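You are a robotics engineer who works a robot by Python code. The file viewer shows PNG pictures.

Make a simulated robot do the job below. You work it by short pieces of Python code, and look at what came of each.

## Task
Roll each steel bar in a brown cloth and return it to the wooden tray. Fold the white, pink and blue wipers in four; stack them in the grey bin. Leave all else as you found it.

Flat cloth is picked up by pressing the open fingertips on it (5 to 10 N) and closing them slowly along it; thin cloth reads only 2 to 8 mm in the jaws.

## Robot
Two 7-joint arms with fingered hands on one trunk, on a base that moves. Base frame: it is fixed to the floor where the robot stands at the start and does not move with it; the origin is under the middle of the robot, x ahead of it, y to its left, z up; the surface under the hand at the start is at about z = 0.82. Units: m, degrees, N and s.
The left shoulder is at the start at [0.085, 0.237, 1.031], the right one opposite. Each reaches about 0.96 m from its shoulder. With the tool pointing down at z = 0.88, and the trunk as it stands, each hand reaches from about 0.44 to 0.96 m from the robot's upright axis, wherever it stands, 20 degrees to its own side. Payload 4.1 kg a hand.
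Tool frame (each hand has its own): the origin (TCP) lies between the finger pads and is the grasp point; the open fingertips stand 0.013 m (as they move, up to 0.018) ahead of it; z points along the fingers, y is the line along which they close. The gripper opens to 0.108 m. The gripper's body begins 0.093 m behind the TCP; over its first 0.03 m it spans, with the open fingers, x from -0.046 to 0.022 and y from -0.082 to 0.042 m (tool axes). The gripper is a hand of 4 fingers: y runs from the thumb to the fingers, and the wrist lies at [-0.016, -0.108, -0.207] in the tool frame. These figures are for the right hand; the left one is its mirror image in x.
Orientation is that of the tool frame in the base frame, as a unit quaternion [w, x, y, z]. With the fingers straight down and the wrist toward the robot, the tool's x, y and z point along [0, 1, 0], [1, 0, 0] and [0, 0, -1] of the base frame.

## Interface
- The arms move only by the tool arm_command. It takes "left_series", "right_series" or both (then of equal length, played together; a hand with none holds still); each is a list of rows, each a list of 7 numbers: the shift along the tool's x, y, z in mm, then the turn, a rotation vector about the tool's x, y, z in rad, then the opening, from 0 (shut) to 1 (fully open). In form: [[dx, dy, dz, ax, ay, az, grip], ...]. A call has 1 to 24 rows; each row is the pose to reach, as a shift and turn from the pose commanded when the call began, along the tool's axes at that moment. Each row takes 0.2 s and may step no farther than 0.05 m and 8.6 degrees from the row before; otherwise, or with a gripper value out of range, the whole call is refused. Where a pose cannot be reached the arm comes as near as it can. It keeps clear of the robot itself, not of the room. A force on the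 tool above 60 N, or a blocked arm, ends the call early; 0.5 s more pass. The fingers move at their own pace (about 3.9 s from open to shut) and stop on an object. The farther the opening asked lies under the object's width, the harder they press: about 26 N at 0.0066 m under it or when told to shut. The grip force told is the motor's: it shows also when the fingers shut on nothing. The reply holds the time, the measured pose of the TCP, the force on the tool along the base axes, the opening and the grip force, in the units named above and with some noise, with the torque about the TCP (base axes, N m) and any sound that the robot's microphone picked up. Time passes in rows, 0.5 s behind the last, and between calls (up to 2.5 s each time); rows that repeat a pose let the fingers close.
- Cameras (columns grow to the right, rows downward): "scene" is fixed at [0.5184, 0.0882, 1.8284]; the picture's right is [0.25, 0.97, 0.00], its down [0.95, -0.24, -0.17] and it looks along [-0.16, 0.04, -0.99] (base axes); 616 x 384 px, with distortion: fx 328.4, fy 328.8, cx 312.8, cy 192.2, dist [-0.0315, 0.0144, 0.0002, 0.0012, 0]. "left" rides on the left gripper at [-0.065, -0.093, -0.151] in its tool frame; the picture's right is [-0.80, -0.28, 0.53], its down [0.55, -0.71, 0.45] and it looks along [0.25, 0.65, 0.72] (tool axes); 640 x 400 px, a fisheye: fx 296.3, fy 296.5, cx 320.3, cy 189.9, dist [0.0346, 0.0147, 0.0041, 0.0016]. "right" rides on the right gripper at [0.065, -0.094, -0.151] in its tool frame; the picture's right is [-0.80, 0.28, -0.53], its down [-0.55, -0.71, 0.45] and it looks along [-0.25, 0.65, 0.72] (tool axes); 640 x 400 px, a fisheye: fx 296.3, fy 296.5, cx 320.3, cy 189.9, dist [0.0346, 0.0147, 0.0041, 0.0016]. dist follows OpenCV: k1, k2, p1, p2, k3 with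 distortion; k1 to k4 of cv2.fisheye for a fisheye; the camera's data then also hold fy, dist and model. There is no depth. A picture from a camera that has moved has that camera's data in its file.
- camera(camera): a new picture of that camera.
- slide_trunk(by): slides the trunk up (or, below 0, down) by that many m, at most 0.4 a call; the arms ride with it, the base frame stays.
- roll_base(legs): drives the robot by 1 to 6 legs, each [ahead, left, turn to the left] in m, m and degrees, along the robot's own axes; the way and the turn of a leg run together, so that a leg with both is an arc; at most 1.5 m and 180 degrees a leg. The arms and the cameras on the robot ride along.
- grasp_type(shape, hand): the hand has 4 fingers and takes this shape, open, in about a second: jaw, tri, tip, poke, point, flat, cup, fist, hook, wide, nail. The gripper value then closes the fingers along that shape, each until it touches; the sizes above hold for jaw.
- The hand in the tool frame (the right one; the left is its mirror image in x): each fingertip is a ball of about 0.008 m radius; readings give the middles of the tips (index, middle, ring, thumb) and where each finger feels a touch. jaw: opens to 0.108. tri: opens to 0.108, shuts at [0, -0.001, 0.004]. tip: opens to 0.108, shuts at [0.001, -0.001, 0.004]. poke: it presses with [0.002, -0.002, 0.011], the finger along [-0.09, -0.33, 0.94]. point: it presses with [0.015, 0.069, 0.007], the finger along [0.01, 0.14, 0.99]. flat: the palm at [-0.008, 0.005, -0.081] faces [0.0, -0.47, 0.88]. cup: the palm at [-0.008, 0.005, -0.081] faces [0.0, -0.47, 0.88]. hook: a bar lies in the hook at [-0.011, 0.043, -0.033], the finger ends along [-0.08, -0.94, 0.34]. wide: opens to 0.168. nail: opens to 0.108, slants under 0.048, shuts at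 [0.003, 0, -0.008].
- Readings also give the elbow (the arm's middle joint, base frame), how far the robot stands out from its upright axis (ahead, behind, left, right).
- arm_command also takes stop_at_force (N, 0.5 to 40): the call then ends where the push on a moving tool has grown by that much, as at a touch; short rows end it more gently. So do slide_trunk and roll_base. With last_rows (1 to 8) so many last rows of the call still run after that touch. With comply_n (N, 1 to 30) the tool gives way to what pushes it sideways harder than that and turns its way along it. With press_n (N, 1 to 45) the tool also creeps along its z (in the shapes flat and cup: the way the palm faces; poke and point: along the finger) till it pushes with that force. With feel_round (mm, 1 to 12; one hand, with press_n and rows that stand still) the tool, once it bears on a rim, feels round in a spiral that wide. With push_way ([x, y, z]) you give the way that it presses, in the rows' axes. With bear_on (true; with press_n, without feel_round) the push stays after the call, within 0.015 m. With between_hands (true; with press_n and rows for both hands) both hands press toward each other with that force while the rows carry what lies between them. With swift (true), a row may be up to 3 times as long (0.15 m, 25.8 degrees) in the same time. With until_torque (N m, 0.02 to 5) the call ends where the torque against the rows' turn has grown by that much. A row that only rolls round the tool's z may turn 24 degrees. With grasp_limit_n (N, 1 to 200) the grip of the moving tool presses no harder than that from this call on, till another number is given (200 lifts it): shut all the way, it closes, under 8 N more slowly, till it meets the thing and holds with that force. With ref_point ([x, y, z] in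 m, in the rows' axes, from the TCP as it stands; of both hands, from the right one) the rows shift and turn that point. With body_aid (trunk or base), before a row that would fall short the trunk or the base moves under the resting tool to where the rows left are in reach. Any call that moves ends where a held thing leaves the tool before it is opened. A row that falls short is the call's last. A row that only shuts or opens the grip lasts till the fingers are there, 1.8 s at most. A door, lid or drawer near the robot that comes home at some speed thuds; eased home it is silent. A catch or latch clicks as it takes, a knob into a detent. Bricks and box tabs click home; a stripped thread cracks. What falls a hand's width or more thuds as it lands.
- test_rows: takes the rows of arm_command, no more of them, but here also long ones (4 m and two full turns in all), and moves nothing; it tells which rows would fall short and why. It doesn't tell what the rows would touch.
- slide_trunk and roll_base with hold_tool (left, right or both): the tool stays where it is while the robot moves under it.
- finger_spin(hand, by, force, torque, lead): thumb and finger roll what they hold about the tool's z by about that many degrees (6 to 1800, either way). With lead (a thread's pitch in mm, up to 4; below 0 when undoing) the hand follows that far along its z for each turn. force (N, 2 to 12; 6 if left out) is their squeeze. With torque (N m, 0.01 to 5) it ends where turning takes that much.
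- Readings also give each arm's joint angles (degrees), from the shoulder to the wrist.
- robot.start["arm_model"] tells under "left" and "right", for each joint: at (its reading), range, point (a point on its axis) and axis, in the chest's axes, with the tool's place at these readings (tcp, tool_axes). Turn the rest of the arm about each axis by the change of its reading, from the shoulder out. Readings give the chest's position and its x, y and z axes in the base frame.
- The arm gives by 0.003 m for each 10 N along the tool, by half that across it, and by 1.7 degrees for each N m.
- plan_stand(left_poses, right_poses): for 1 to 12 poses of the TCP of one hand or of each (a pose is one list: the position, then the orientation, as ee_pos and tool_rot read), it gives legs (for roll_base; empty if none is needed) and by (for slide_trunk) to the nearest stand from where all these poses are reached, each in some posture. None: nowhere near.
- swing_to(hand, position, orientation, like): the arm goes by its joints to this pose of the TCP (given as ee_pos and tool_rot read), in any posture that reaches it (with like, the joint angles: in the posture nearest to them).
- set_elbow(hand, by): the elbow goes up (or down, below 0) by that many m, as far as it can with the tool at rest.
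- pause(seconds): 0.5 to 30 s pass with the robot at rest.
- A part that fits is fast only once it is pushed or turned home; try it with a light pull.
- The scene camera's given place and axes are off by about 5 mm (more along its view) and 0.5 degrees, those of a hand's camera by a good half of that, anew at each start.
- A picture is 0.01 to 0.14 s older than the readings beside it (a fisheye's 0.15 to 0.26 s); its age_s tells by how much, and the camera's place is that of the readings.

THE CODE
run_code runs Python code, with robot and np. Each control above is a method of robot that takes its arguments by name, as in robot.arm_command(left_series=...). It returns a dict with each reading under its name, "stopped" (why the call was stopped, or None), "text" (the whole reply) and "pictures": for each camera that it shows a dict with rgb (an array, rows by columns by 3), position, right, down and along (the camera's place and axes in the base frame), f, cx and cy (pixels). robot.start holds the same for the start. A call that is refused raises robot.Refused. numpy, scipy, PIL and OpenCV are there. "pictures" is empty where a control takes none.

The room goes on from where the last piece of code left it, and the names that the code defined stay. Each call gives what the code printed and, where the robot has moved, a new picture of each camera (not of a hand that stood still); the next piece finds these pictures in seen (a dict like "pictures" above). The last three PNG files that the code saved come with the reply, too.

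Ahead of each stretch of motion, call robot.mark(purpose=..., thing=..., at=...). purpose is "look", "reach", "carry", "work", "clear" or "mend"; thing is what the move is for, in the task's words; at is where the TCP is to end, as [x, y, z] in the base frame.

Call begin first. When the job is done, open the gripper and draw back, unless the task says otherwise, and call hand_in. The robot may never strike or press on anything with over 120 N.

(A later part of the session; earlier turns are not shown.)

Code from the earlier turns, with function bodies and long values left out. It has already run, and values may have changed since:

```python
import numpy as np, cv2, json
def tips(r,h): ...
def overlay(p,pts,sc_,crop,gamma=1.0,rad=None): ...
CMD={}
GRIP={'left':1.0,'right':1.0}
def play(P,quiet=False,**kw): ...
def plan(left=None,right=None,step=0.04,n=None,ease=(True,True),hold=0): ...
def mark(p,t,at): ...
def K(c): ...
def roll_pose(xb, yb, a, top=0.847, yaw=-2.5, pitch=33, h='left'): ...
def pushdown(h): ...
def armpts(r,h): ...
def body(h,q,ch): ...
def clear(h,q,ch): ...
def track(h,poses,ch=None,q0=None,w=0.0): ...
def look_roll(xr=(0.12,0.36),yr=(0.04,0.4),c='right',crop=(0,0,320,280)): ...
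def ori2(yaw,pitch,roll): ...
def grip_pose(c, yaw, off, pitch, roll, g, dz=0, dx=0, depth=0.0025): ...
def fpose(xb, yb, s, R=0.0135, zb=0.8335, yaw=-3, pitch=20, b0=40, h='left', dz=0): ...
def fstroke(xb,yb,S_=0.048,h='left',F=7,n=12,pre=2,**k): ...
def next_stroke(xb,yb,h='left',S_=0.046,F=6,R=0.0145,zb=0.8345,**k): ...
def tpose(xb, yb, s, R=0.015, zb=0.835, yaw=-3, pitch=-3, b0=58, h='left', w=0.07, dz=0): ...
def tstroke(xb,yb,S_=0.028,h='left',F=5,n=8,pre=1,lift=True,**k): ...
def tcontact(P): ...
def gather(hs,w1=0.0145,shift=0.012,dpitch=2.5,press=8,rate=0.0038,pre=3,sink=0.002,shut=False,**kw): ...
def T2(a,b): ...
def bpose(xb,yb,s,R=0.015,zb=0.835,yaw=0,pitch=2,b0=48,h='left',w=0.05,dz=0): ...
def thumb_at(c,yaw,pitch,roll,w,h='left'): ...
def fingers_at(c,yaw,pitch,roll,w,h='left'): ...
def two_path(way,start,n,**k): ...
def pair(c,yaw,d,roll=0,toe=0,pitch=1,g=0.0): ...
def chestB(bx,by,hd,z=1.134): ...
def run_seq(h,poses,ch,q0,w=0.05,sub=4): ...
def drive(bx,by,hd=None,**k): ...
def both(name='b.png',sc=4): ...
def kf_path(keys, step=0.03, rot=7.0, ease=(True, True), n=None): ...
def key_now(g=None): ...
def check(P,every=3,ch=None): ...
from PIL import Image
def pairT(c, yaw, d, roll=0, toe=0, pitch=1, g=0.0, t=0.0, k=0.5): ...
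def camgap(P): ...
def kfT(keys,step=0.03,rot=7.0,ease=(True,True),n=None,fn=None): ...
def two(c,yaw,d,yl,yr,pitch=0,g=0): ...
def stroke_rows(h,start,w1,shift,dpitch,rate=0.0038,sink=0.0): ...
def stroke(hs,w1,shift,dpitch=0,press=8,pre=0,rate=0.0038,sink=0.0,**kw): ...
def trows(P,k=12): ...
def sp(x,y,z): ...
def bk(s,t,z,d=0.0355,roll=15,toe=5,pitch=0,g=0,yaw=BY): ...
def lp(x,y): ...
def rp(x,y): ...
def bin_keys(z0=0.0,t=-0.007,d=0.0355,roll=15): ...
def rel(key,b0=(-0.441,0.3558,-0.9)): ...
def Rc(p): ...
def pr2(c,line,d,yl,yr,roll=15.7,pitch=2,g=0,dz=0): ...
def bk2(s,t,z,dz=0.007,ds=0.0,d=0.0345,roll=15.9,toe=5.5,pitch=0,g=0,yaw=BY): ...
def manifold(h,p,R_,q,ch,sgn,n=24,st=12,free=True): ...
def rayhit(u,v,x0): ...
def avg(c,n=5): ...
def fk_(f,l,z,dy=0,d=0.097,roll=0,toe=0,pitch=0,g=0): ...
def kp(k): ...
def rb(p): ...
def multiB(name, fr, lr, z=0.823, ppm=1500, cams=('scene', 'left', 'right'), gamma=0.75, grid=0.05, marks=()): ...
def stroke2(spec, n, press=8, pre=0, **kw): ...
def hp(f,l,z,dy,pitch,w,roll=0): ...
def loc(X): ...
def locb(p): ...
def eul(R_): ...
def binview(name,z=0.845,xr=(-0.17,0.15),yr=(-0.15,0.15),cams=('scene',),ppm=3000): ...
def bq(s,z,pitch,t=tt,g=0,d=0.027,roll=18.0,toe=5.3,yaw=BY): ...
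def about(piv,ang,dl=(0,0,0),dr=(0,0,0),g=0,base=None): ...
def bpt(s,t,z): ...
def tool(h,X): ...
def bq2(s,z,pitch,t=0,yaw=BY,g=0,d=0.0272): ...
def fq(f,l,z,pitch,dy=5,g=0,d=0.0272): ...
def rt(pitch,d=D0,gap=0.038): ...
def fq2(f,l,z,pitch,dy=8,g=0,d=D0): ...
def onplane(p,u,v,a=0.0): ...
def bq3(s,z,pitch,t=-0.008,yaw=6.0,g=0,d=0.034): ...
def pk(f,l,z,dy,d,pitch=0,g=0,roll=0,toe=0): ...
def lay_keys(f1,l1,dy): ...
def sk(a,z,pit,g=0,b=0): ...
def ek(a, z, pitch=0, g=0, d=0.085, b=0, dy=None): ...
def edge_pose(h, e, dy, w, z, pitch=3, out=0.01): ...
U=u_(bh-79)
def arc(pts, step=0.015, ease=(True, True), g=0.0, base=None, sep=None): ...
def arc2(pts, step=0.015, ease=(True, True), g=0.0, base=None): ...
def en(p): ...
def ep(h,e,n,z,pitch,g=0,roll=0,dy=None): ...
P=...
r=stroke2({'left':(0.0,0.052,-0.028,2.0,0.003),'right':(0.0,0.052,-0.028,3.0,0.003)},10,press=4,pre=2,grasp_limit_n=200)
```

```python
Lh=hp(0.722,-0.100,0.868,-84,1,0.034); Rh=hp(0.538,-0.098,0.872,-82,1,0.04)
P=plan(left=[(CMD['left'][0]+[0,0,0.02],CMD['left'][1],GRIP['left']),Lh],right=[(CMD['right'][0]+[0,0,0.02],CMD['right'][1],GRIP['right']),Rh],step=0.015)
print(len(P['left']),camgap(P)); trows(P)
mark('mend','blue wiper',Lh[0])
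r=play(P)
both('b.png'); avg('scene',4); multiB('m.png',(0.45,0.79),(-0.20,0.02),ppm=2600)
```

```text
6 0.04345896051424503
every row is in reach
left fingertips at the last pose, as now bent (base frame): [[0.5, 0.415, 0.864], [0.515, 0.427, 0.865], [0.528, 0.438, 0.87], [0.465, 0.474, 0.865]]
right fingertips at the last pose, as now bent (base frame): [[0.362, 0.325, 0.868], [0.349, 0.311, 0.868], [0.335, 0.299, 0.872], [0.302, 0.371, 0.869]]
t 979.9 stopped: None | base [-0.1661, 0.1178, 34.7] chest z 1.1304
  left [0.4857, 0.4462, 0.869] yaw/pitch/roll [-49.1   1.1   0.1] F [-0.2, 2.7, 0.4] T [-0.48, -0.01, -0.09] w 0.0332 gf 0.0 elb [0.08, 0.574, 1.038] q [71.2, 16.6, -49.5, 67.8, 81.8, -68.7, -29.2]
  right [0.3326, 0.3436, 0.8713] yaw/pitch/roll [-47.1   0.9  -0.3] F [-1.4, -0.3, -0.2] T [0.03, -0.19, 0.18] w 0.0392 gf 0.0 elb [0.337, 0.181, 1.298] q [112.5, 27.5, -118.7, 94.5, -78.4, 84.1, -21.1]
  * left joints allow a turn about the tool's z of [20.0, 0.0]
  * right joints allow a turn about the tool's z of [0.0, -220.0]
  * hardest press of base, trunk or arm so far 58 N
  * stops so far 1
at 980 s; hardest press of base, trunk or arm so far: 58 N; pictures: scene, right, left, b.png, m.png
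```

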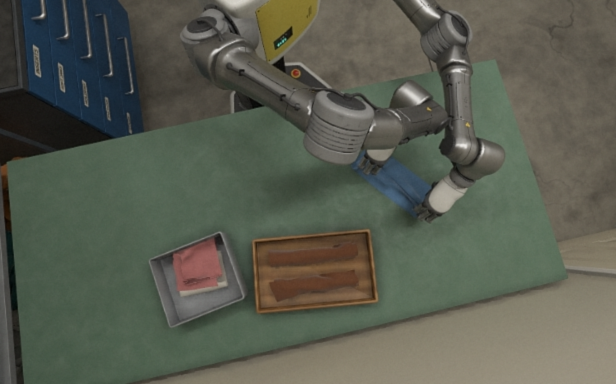

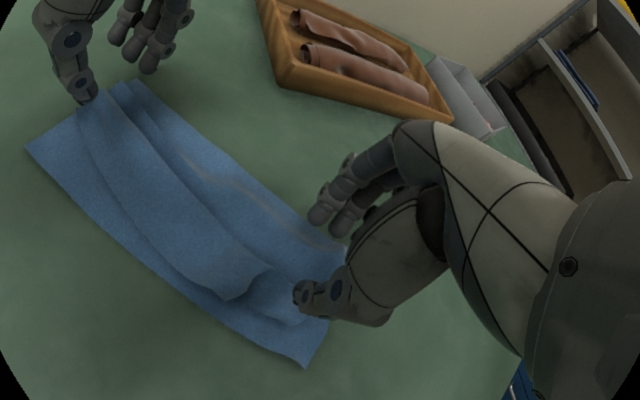

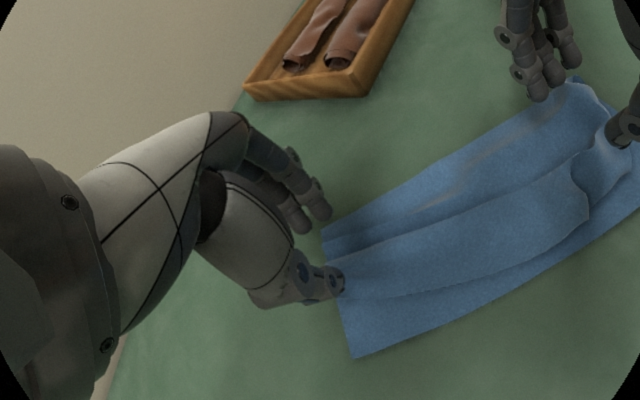

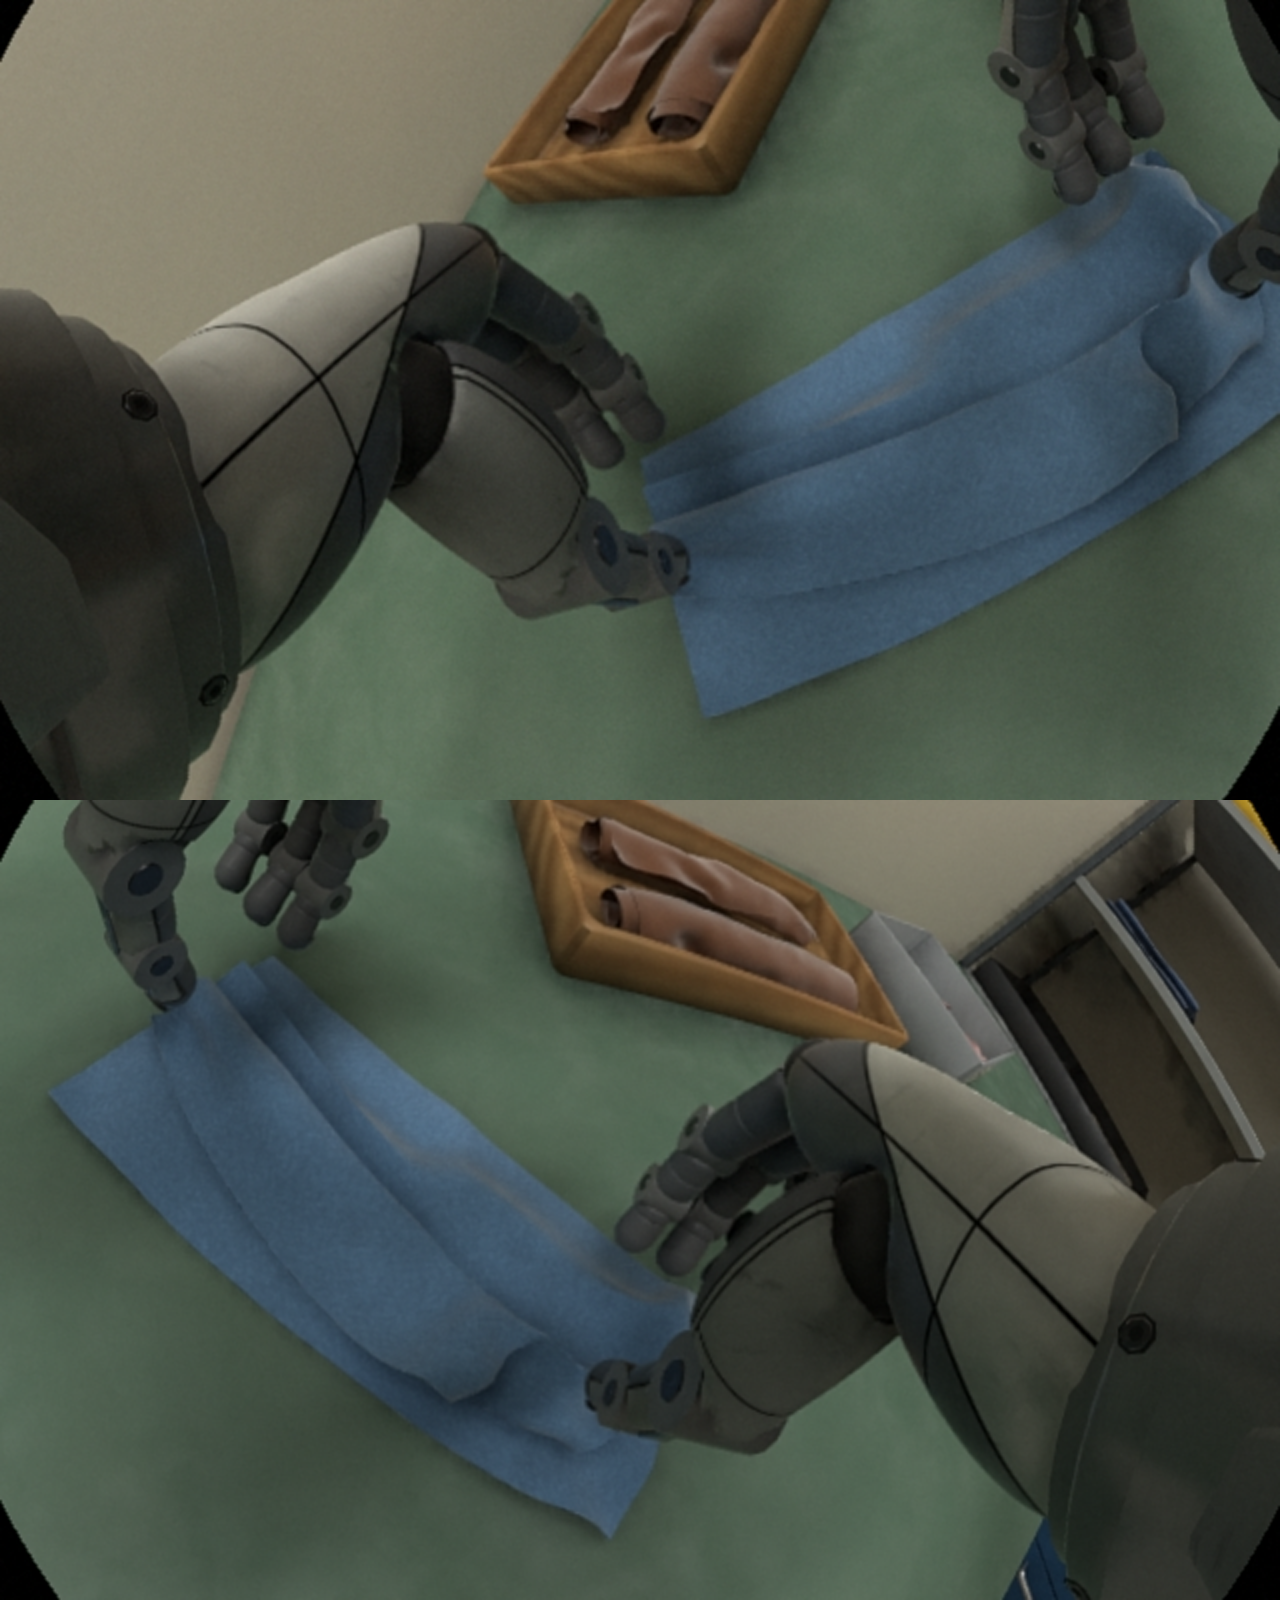

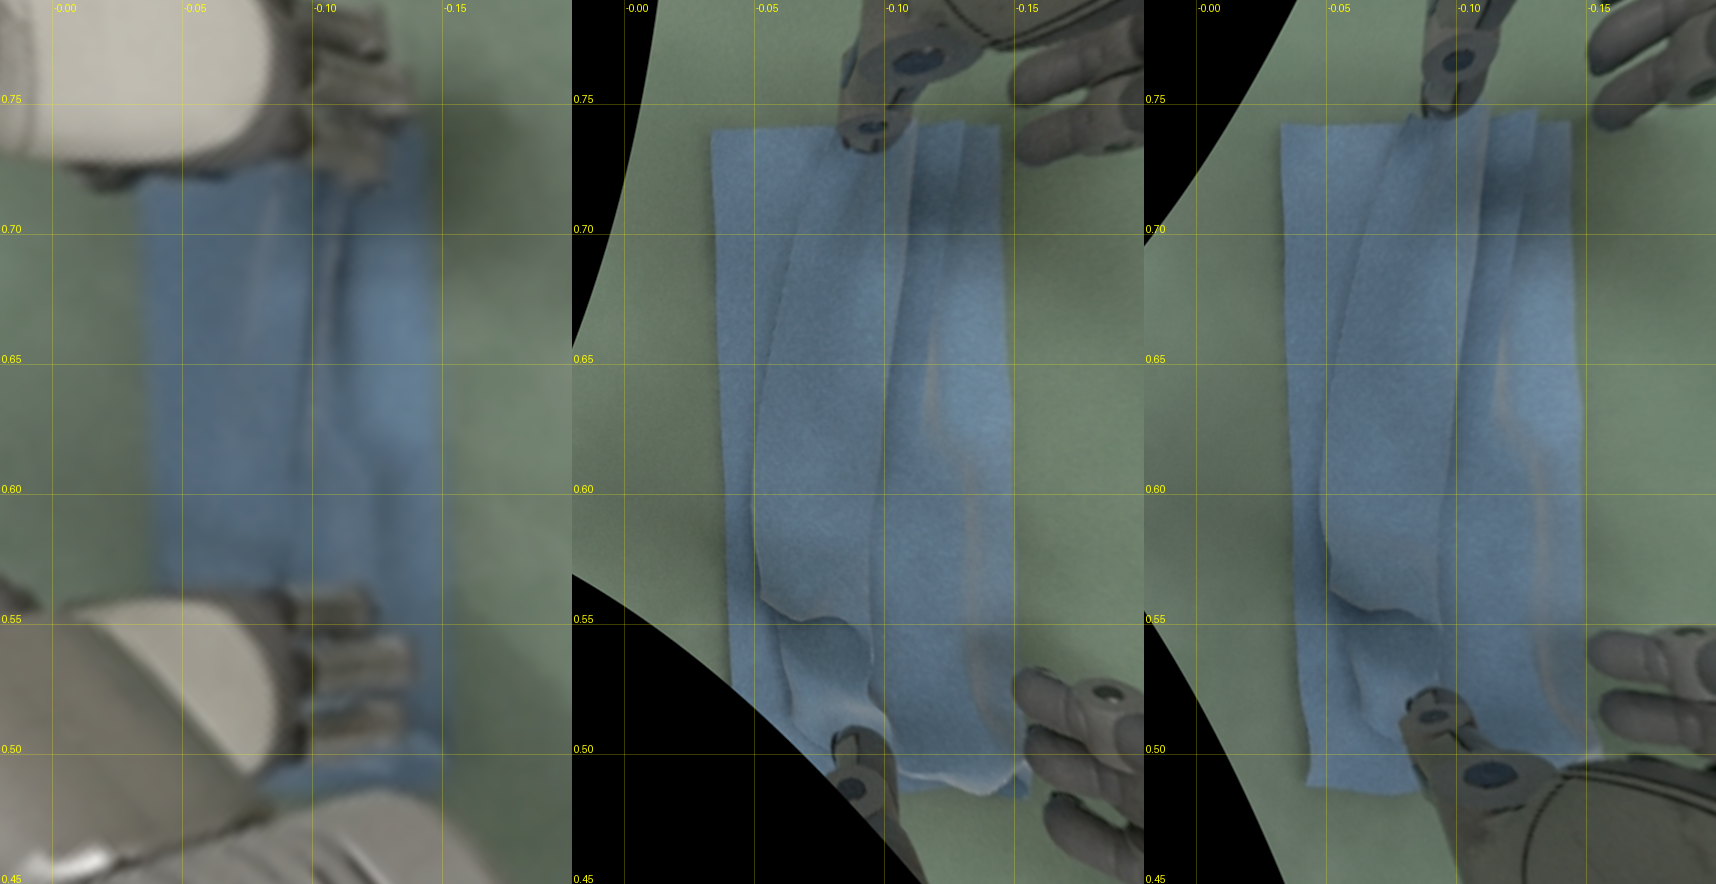

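```python
avg('left',8); avg('right',8); L_,R__=K('left'),K('right')
def enh(a):
    a=a.astype(float); g=cv2.GaussianBlur(a,(0,0),25); return np.clip(g*1.25+(a-g)*2.6,0,255).astype(np.uint8)
Image.fromarray(np.hstack([enh(overlay(L_,[],6,(510,60,640,240),0.9)),enh(overlay(R__,[],6,(190,200,360,380),0.9))])).save('z.png')
Image.fromarray(np.hstack([enh(overlay(L_,[],6,(300,200,440,370),0.9)),enh(overlay(R__,[],6,(15,60,185,230),0.9))])).save('z2.png')
```

```text
at 980 s; hardest press of base, trunk or arm so far: 58 N; pictures: z.png, z2.png
```

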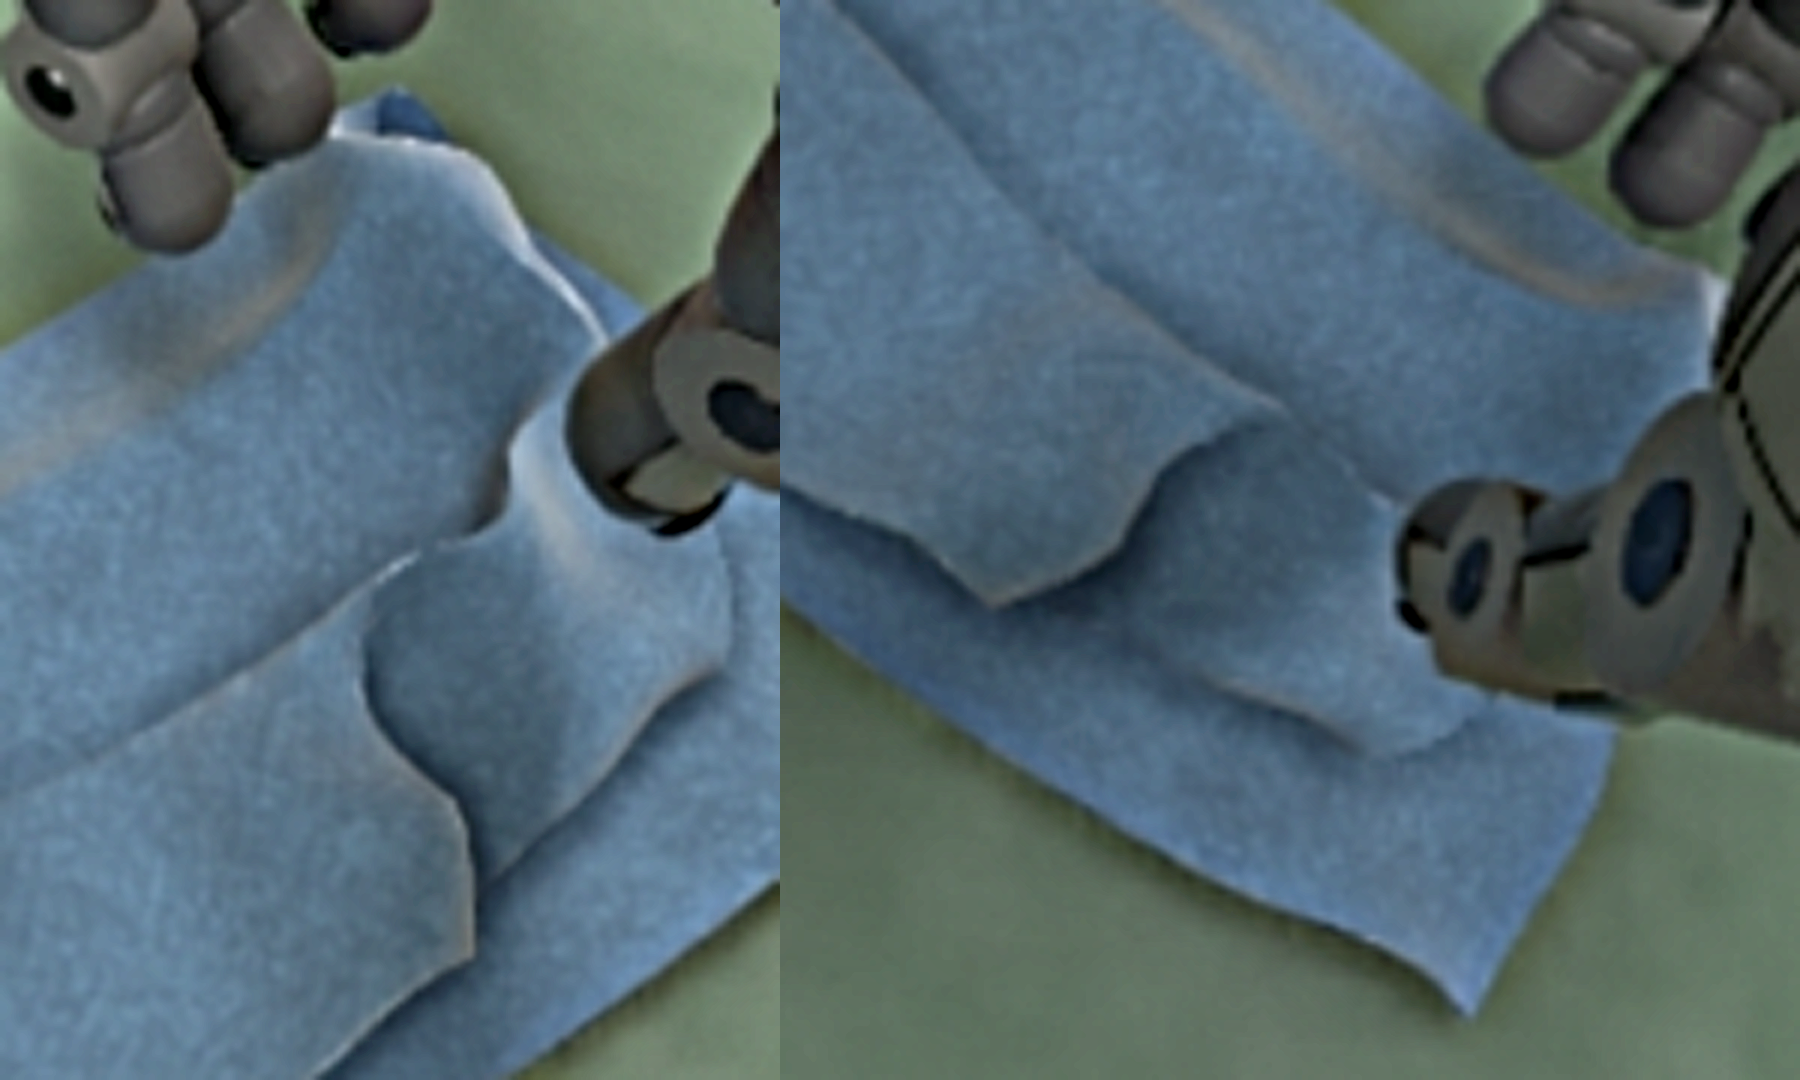

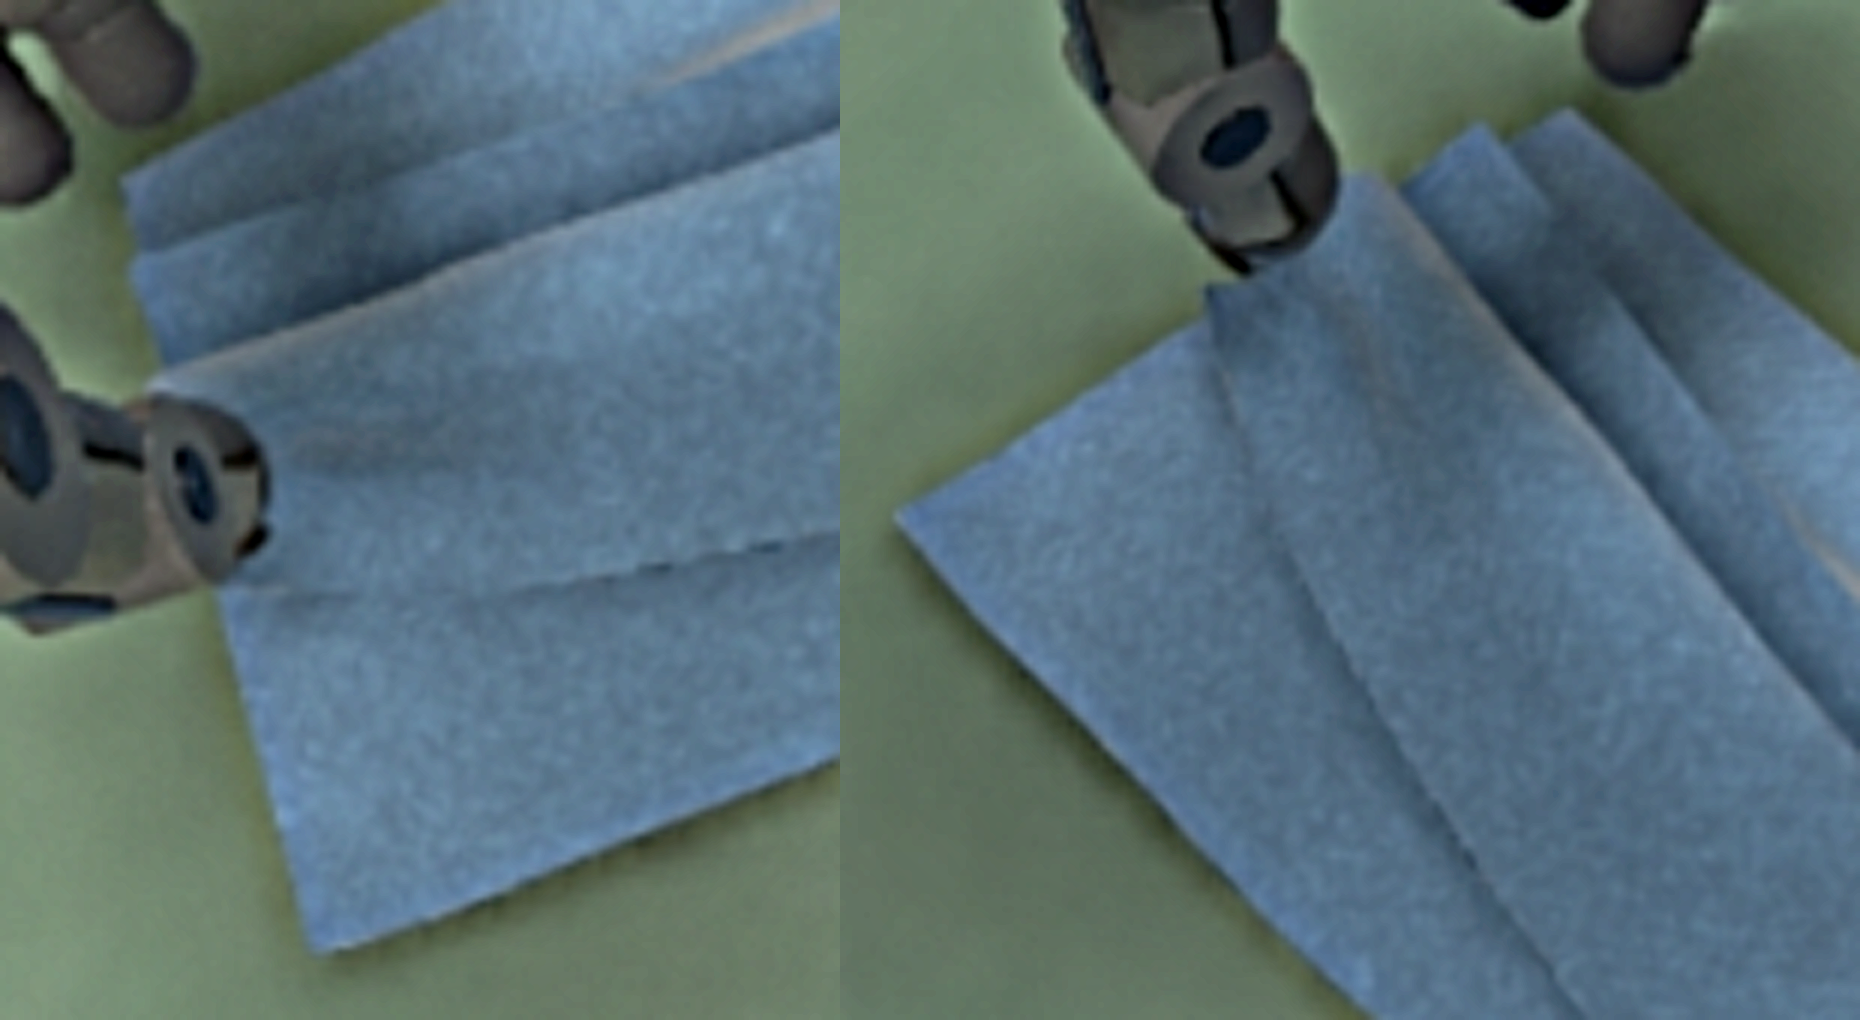

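```python
def span_pose(th,fi,z,pitch):
    th=np.array(th);fi=np.array(fi); d=fi-th; dy=np.degrees(np.arctan2(d[1],d[0])); c=(th+fi)/2
    return hp(c[0],c[1],z,dy,pitch,np.linalg.norm(d)-0.016)
Lh=span_pose((0.716,-0.084),(0.721,-0.136),0.839,1.0); Rh=span_pose((0.524,-0.079),(0.555,-0.134),0.839,1.0)
P=plan(left=[(Lh[0]+[0,0,0.018],Lh[1],Lh[2]),Lh],right=[(Rh[0]+[0,0,0.02],Rh[1],Rh[2]),Rh],step=0.018)
print(len(P['left']),camgap(P),Lh[2]*0.108,Rh[2]*0.108); trows(P)
mark('mend','blue wiper',Lh[0])
r=play(P,quiet=True)
wl,wr=Lh[2]*0.108,Rh[2]*0.108
r=stroke2({'left':(wl,wl+0.030,-0.015,0,0.0),'right':(wr,wr+0.024,-0.012,0,0.0)},7,press=8,pre=5)
both('b.png'); avg('scene',4); multiB('m.png',(0.45,0.79),(-0.20,0.02),ppm=2600)
```

```text
10 0.06396483838080529 0.03623983154643591 0.047134776470658404
every row is in reach
left fingertips at the last pose, as now bent (base frame): [[0.498, 0.411, 0.836], [0.512, 0.423, 0.836], [0.525, 0.434, 0.84], [0.474, 0.456, 0.836]]
right fingertips at the last pose, as now bent (base frame): [[0.367, 0.333, 0.834], [0.36, 0.316, 0.835], [0.352, 0.3, 0.839], [0.313, 0.348, 0.835]]
t 985.2 stopped: None | base [-0.1661, 0.1178, 34.7] chest z 1.1304
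  left [0.4787, 0.4456, 0.8332] yaw/pitch/roll [-49.5   0.7   0.3] F [0.3, -0.8, 8.5] T [0.11, 0.17, -0.14] w 0.0726 gf 0.1 elb [0.074, 0.572, 1.017] q [68.3, 16.0, -50.5, 67.5, 80.2, -67.1, -31.0]
  right [0.3292, 0.3419, 0.8334] yaw/pitch/roll [-26.2   0.5  -0.2] F [2.8, -0.4, 5.9] T [0.45, 0.22, 0.01] w 0.0746 gf 0.1 elb [0.338, 0.186, 1.288] q [111.4, 26.5, -120.3, 101.4, -92.2, 76.1, -27.3]
  * left joints allow a turn about the tool's z of [30.0, -20.0]
  * right joints allow a turn about the tool's z of [20.0, -200.0]
  * hardest press of base, trunk or arm so far 58 N
  * stops so far 1
left [[0.712, -0.138, 0.83], [0.731, -0.138, 0.829], [0.748, -0.136, 0.833], [0.717, -0.05, 0.829]]
right [[0.563, -0.132, 0.829], [0.547, -0.14, 0.83], [0.531, -0.149, 0.834], [0.508, -0.059, 0.83]]
at 986 s; hardest press of base, trunk or arm so far: 58 N; pictures: scene, right, left, b.png, m.png
```

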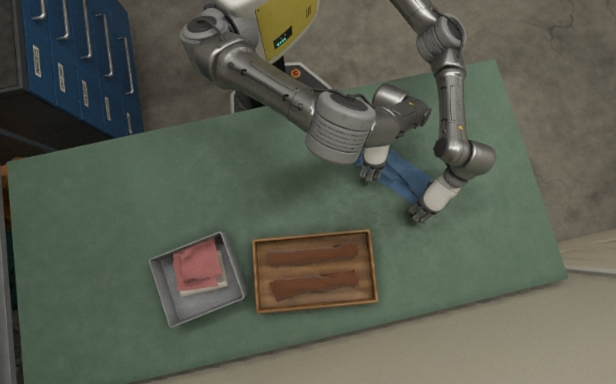

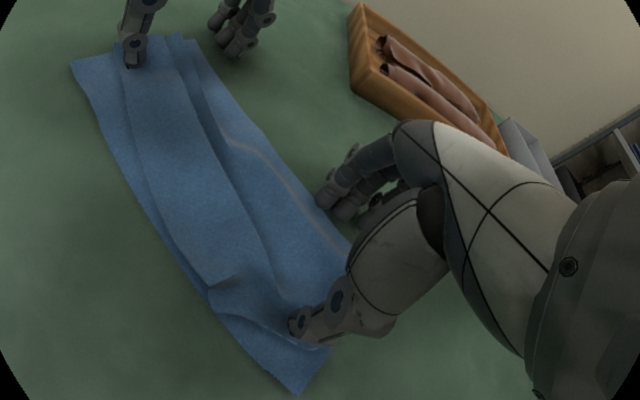

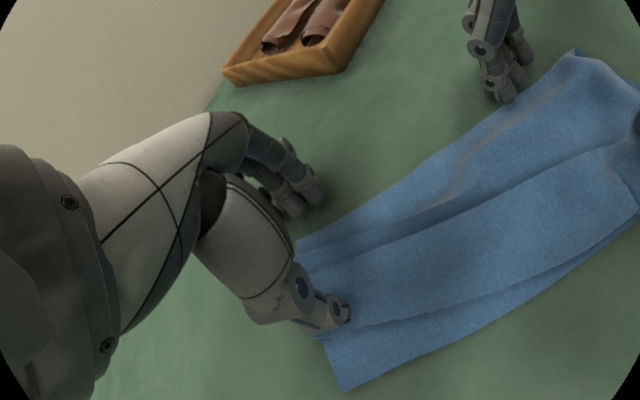

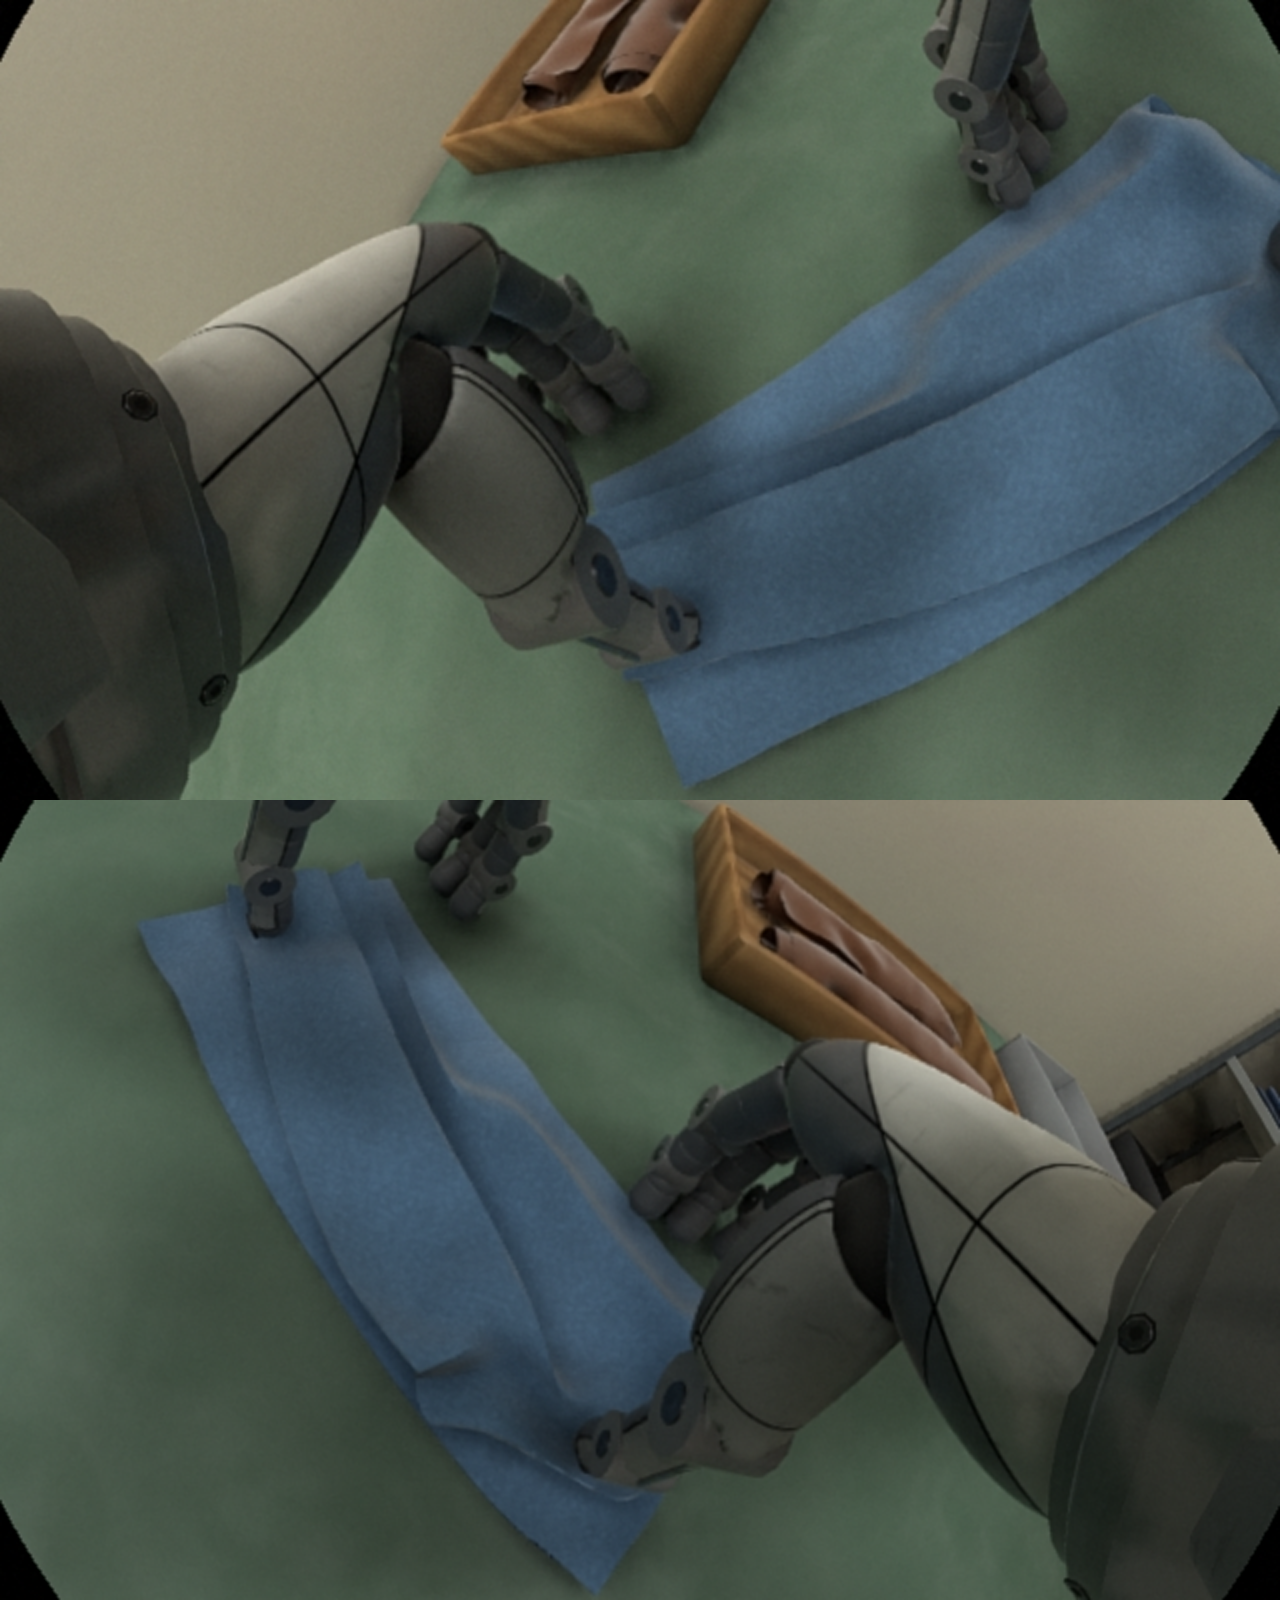

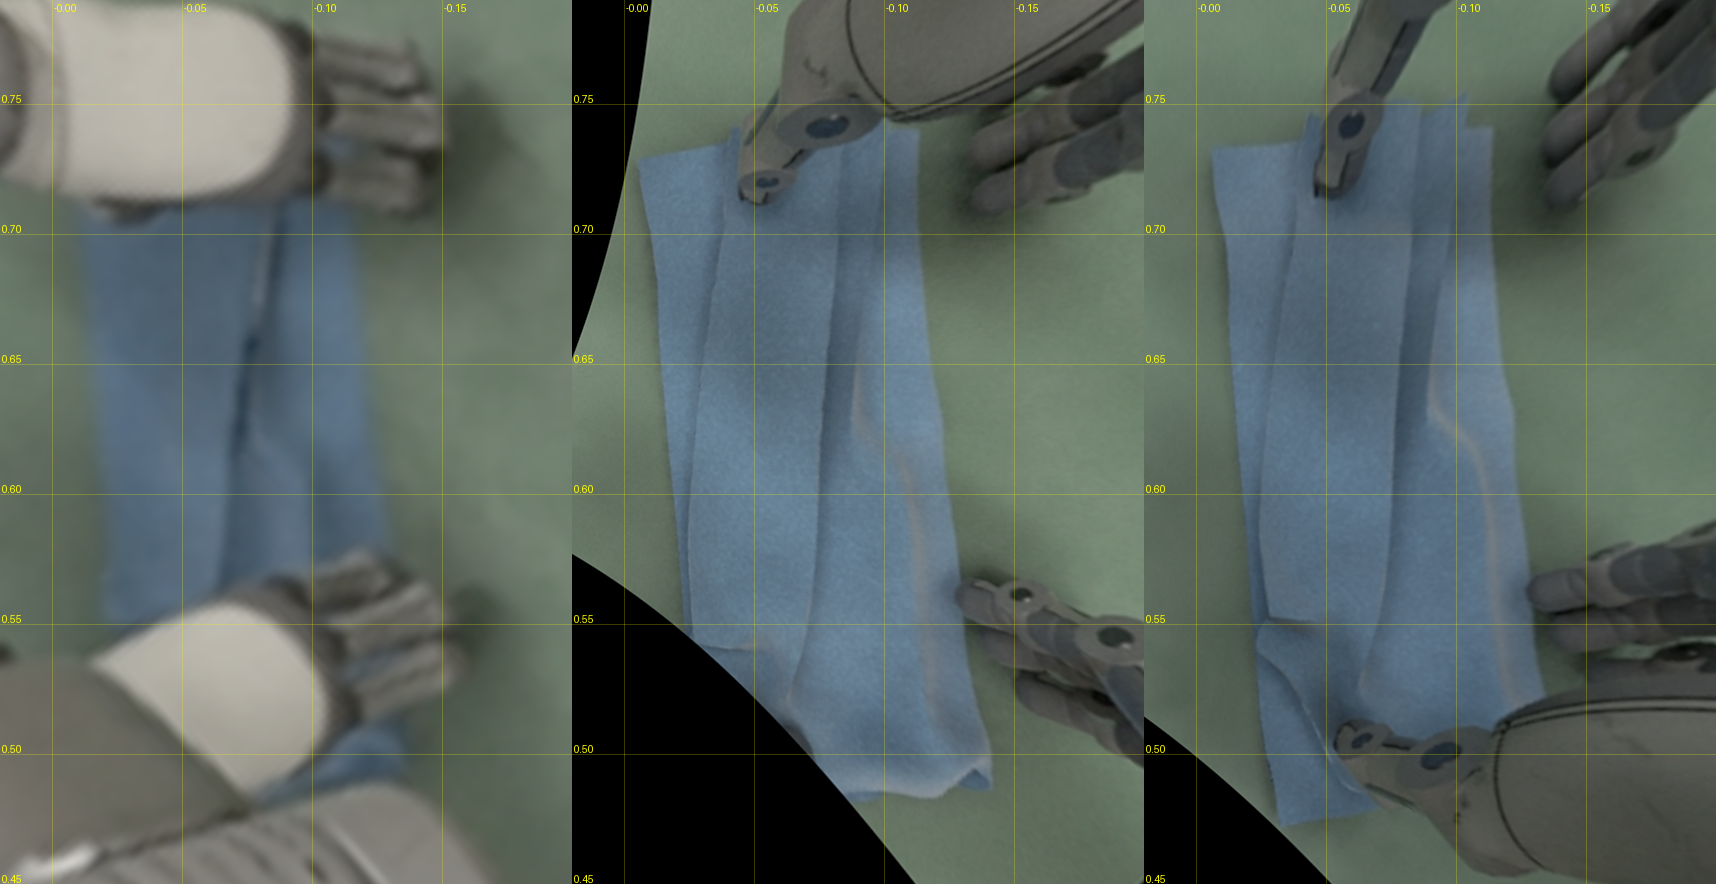

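```python
Lh=span_pose((0.706,-0.048),(0.710,-0.096),0.8385,-2.5); Rh=span_pose((0.522,-0.052),(0.546,-0.104),0.8385,-2.5)
P=plan(left=[(CMD['left'][0]+[0,0,0.02],CMD['left'][1],GRIP['left']*0.9),(Lh[0]+[0,0,0.018],Lh[1],Lh[2]),Lh],right=[(CMD['right'][0]+[0,0,0.02],CMD['right'][1],GRIP['right']*0.9),(Rh[0]+[0,0,0.018],Rh[1],Rh[2]),Rh],n=11)
print(len(P['left']),camgap(P),Lh[2]*0.108,Rh[2]*0.108); trows(P)
mark('mend','blue wiper',Lh[0])
r=play(P,quiet=True)
wl,wr=Lh[2]*0.108,Rh[2]*0.108
r=stroke2({'left':(wl,wl,0,2.5,0.001),'right':(wr,wr,0,2.5,0.001)},3,press=8,pre=4)
both('b.png'); multiB('m.png',(0.45,0.79),(-0.17,0.03),ppm=2800,cams=('left','right'))
```

```text
11 0.08208014216745319 0.032166378315169185 0.04127128425310542
every row is in reach
left fingertips at the last pose, as now bent (base frame): [[0.475, 0.427, 0.831], [0.49, 0.438, 0.831], [0.504, 0.449, 0.835], [0.433, 0.5, 0.836]]
right fingertips at the last pose, as now bent (base frame): [[0.357, 0.344, 0.832], [0.349, 0.328, 0.832], [0.339, 0.312, 0.836], [0.274, 0.377, 0.836]]
t 991.0 stopped: None | base [-0.1661, 0.1178, 34.7] chest z 1.1304
  left [0.4567, 0.4631, 0.8343] yaw/pitch/roll [-50.8   0.6   0.3] F [-0.2, 2.4, 7.7] T [-0.52, -0.34, -0.03] w 0.0314 gf 6.1 elb [0.055, 0.591, 1.01] q [66.2, 19.4, -49.5, 72.5, 80.7, -68.8, -31.5]
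  right [0.3148, 0.3585, 0.8347] yaw/pitch/roll [-30.  -0.   0.] F [-1.9, 0.8, 8.1] T [0.28, 0.05, 0.02] w 0.0421 gf 0.0 elb [0.332, 0.199, 1.281] q [110.8, 24.2, -118.5, 98.3, -88.9, 78.2, -25.5]
  * left joints allow a turn about the tool's z of [30.0, -10.0]
  * right joints allow a turn about the tool's z of [10.0, -210.0]
  * hardest press of base, trunk or arm so far 58 N
  * stops so far 1
left [[0.702, -0.093, 0.831], [0.721, -0.093, 0.831], [0.737, -0.09, 0.835], [0.708, -0.049, 0.831]]
right [[0.553, -0.097, 0.831], [0.536, -0.106, 0.831], [0.519, -0.115, 0.835], [0.519, -0.051, 0.832]]
at 991 s; hardest press of base, trunk or arm so far: 58 N; pictures: scene, right, left, b.png, m.png
```

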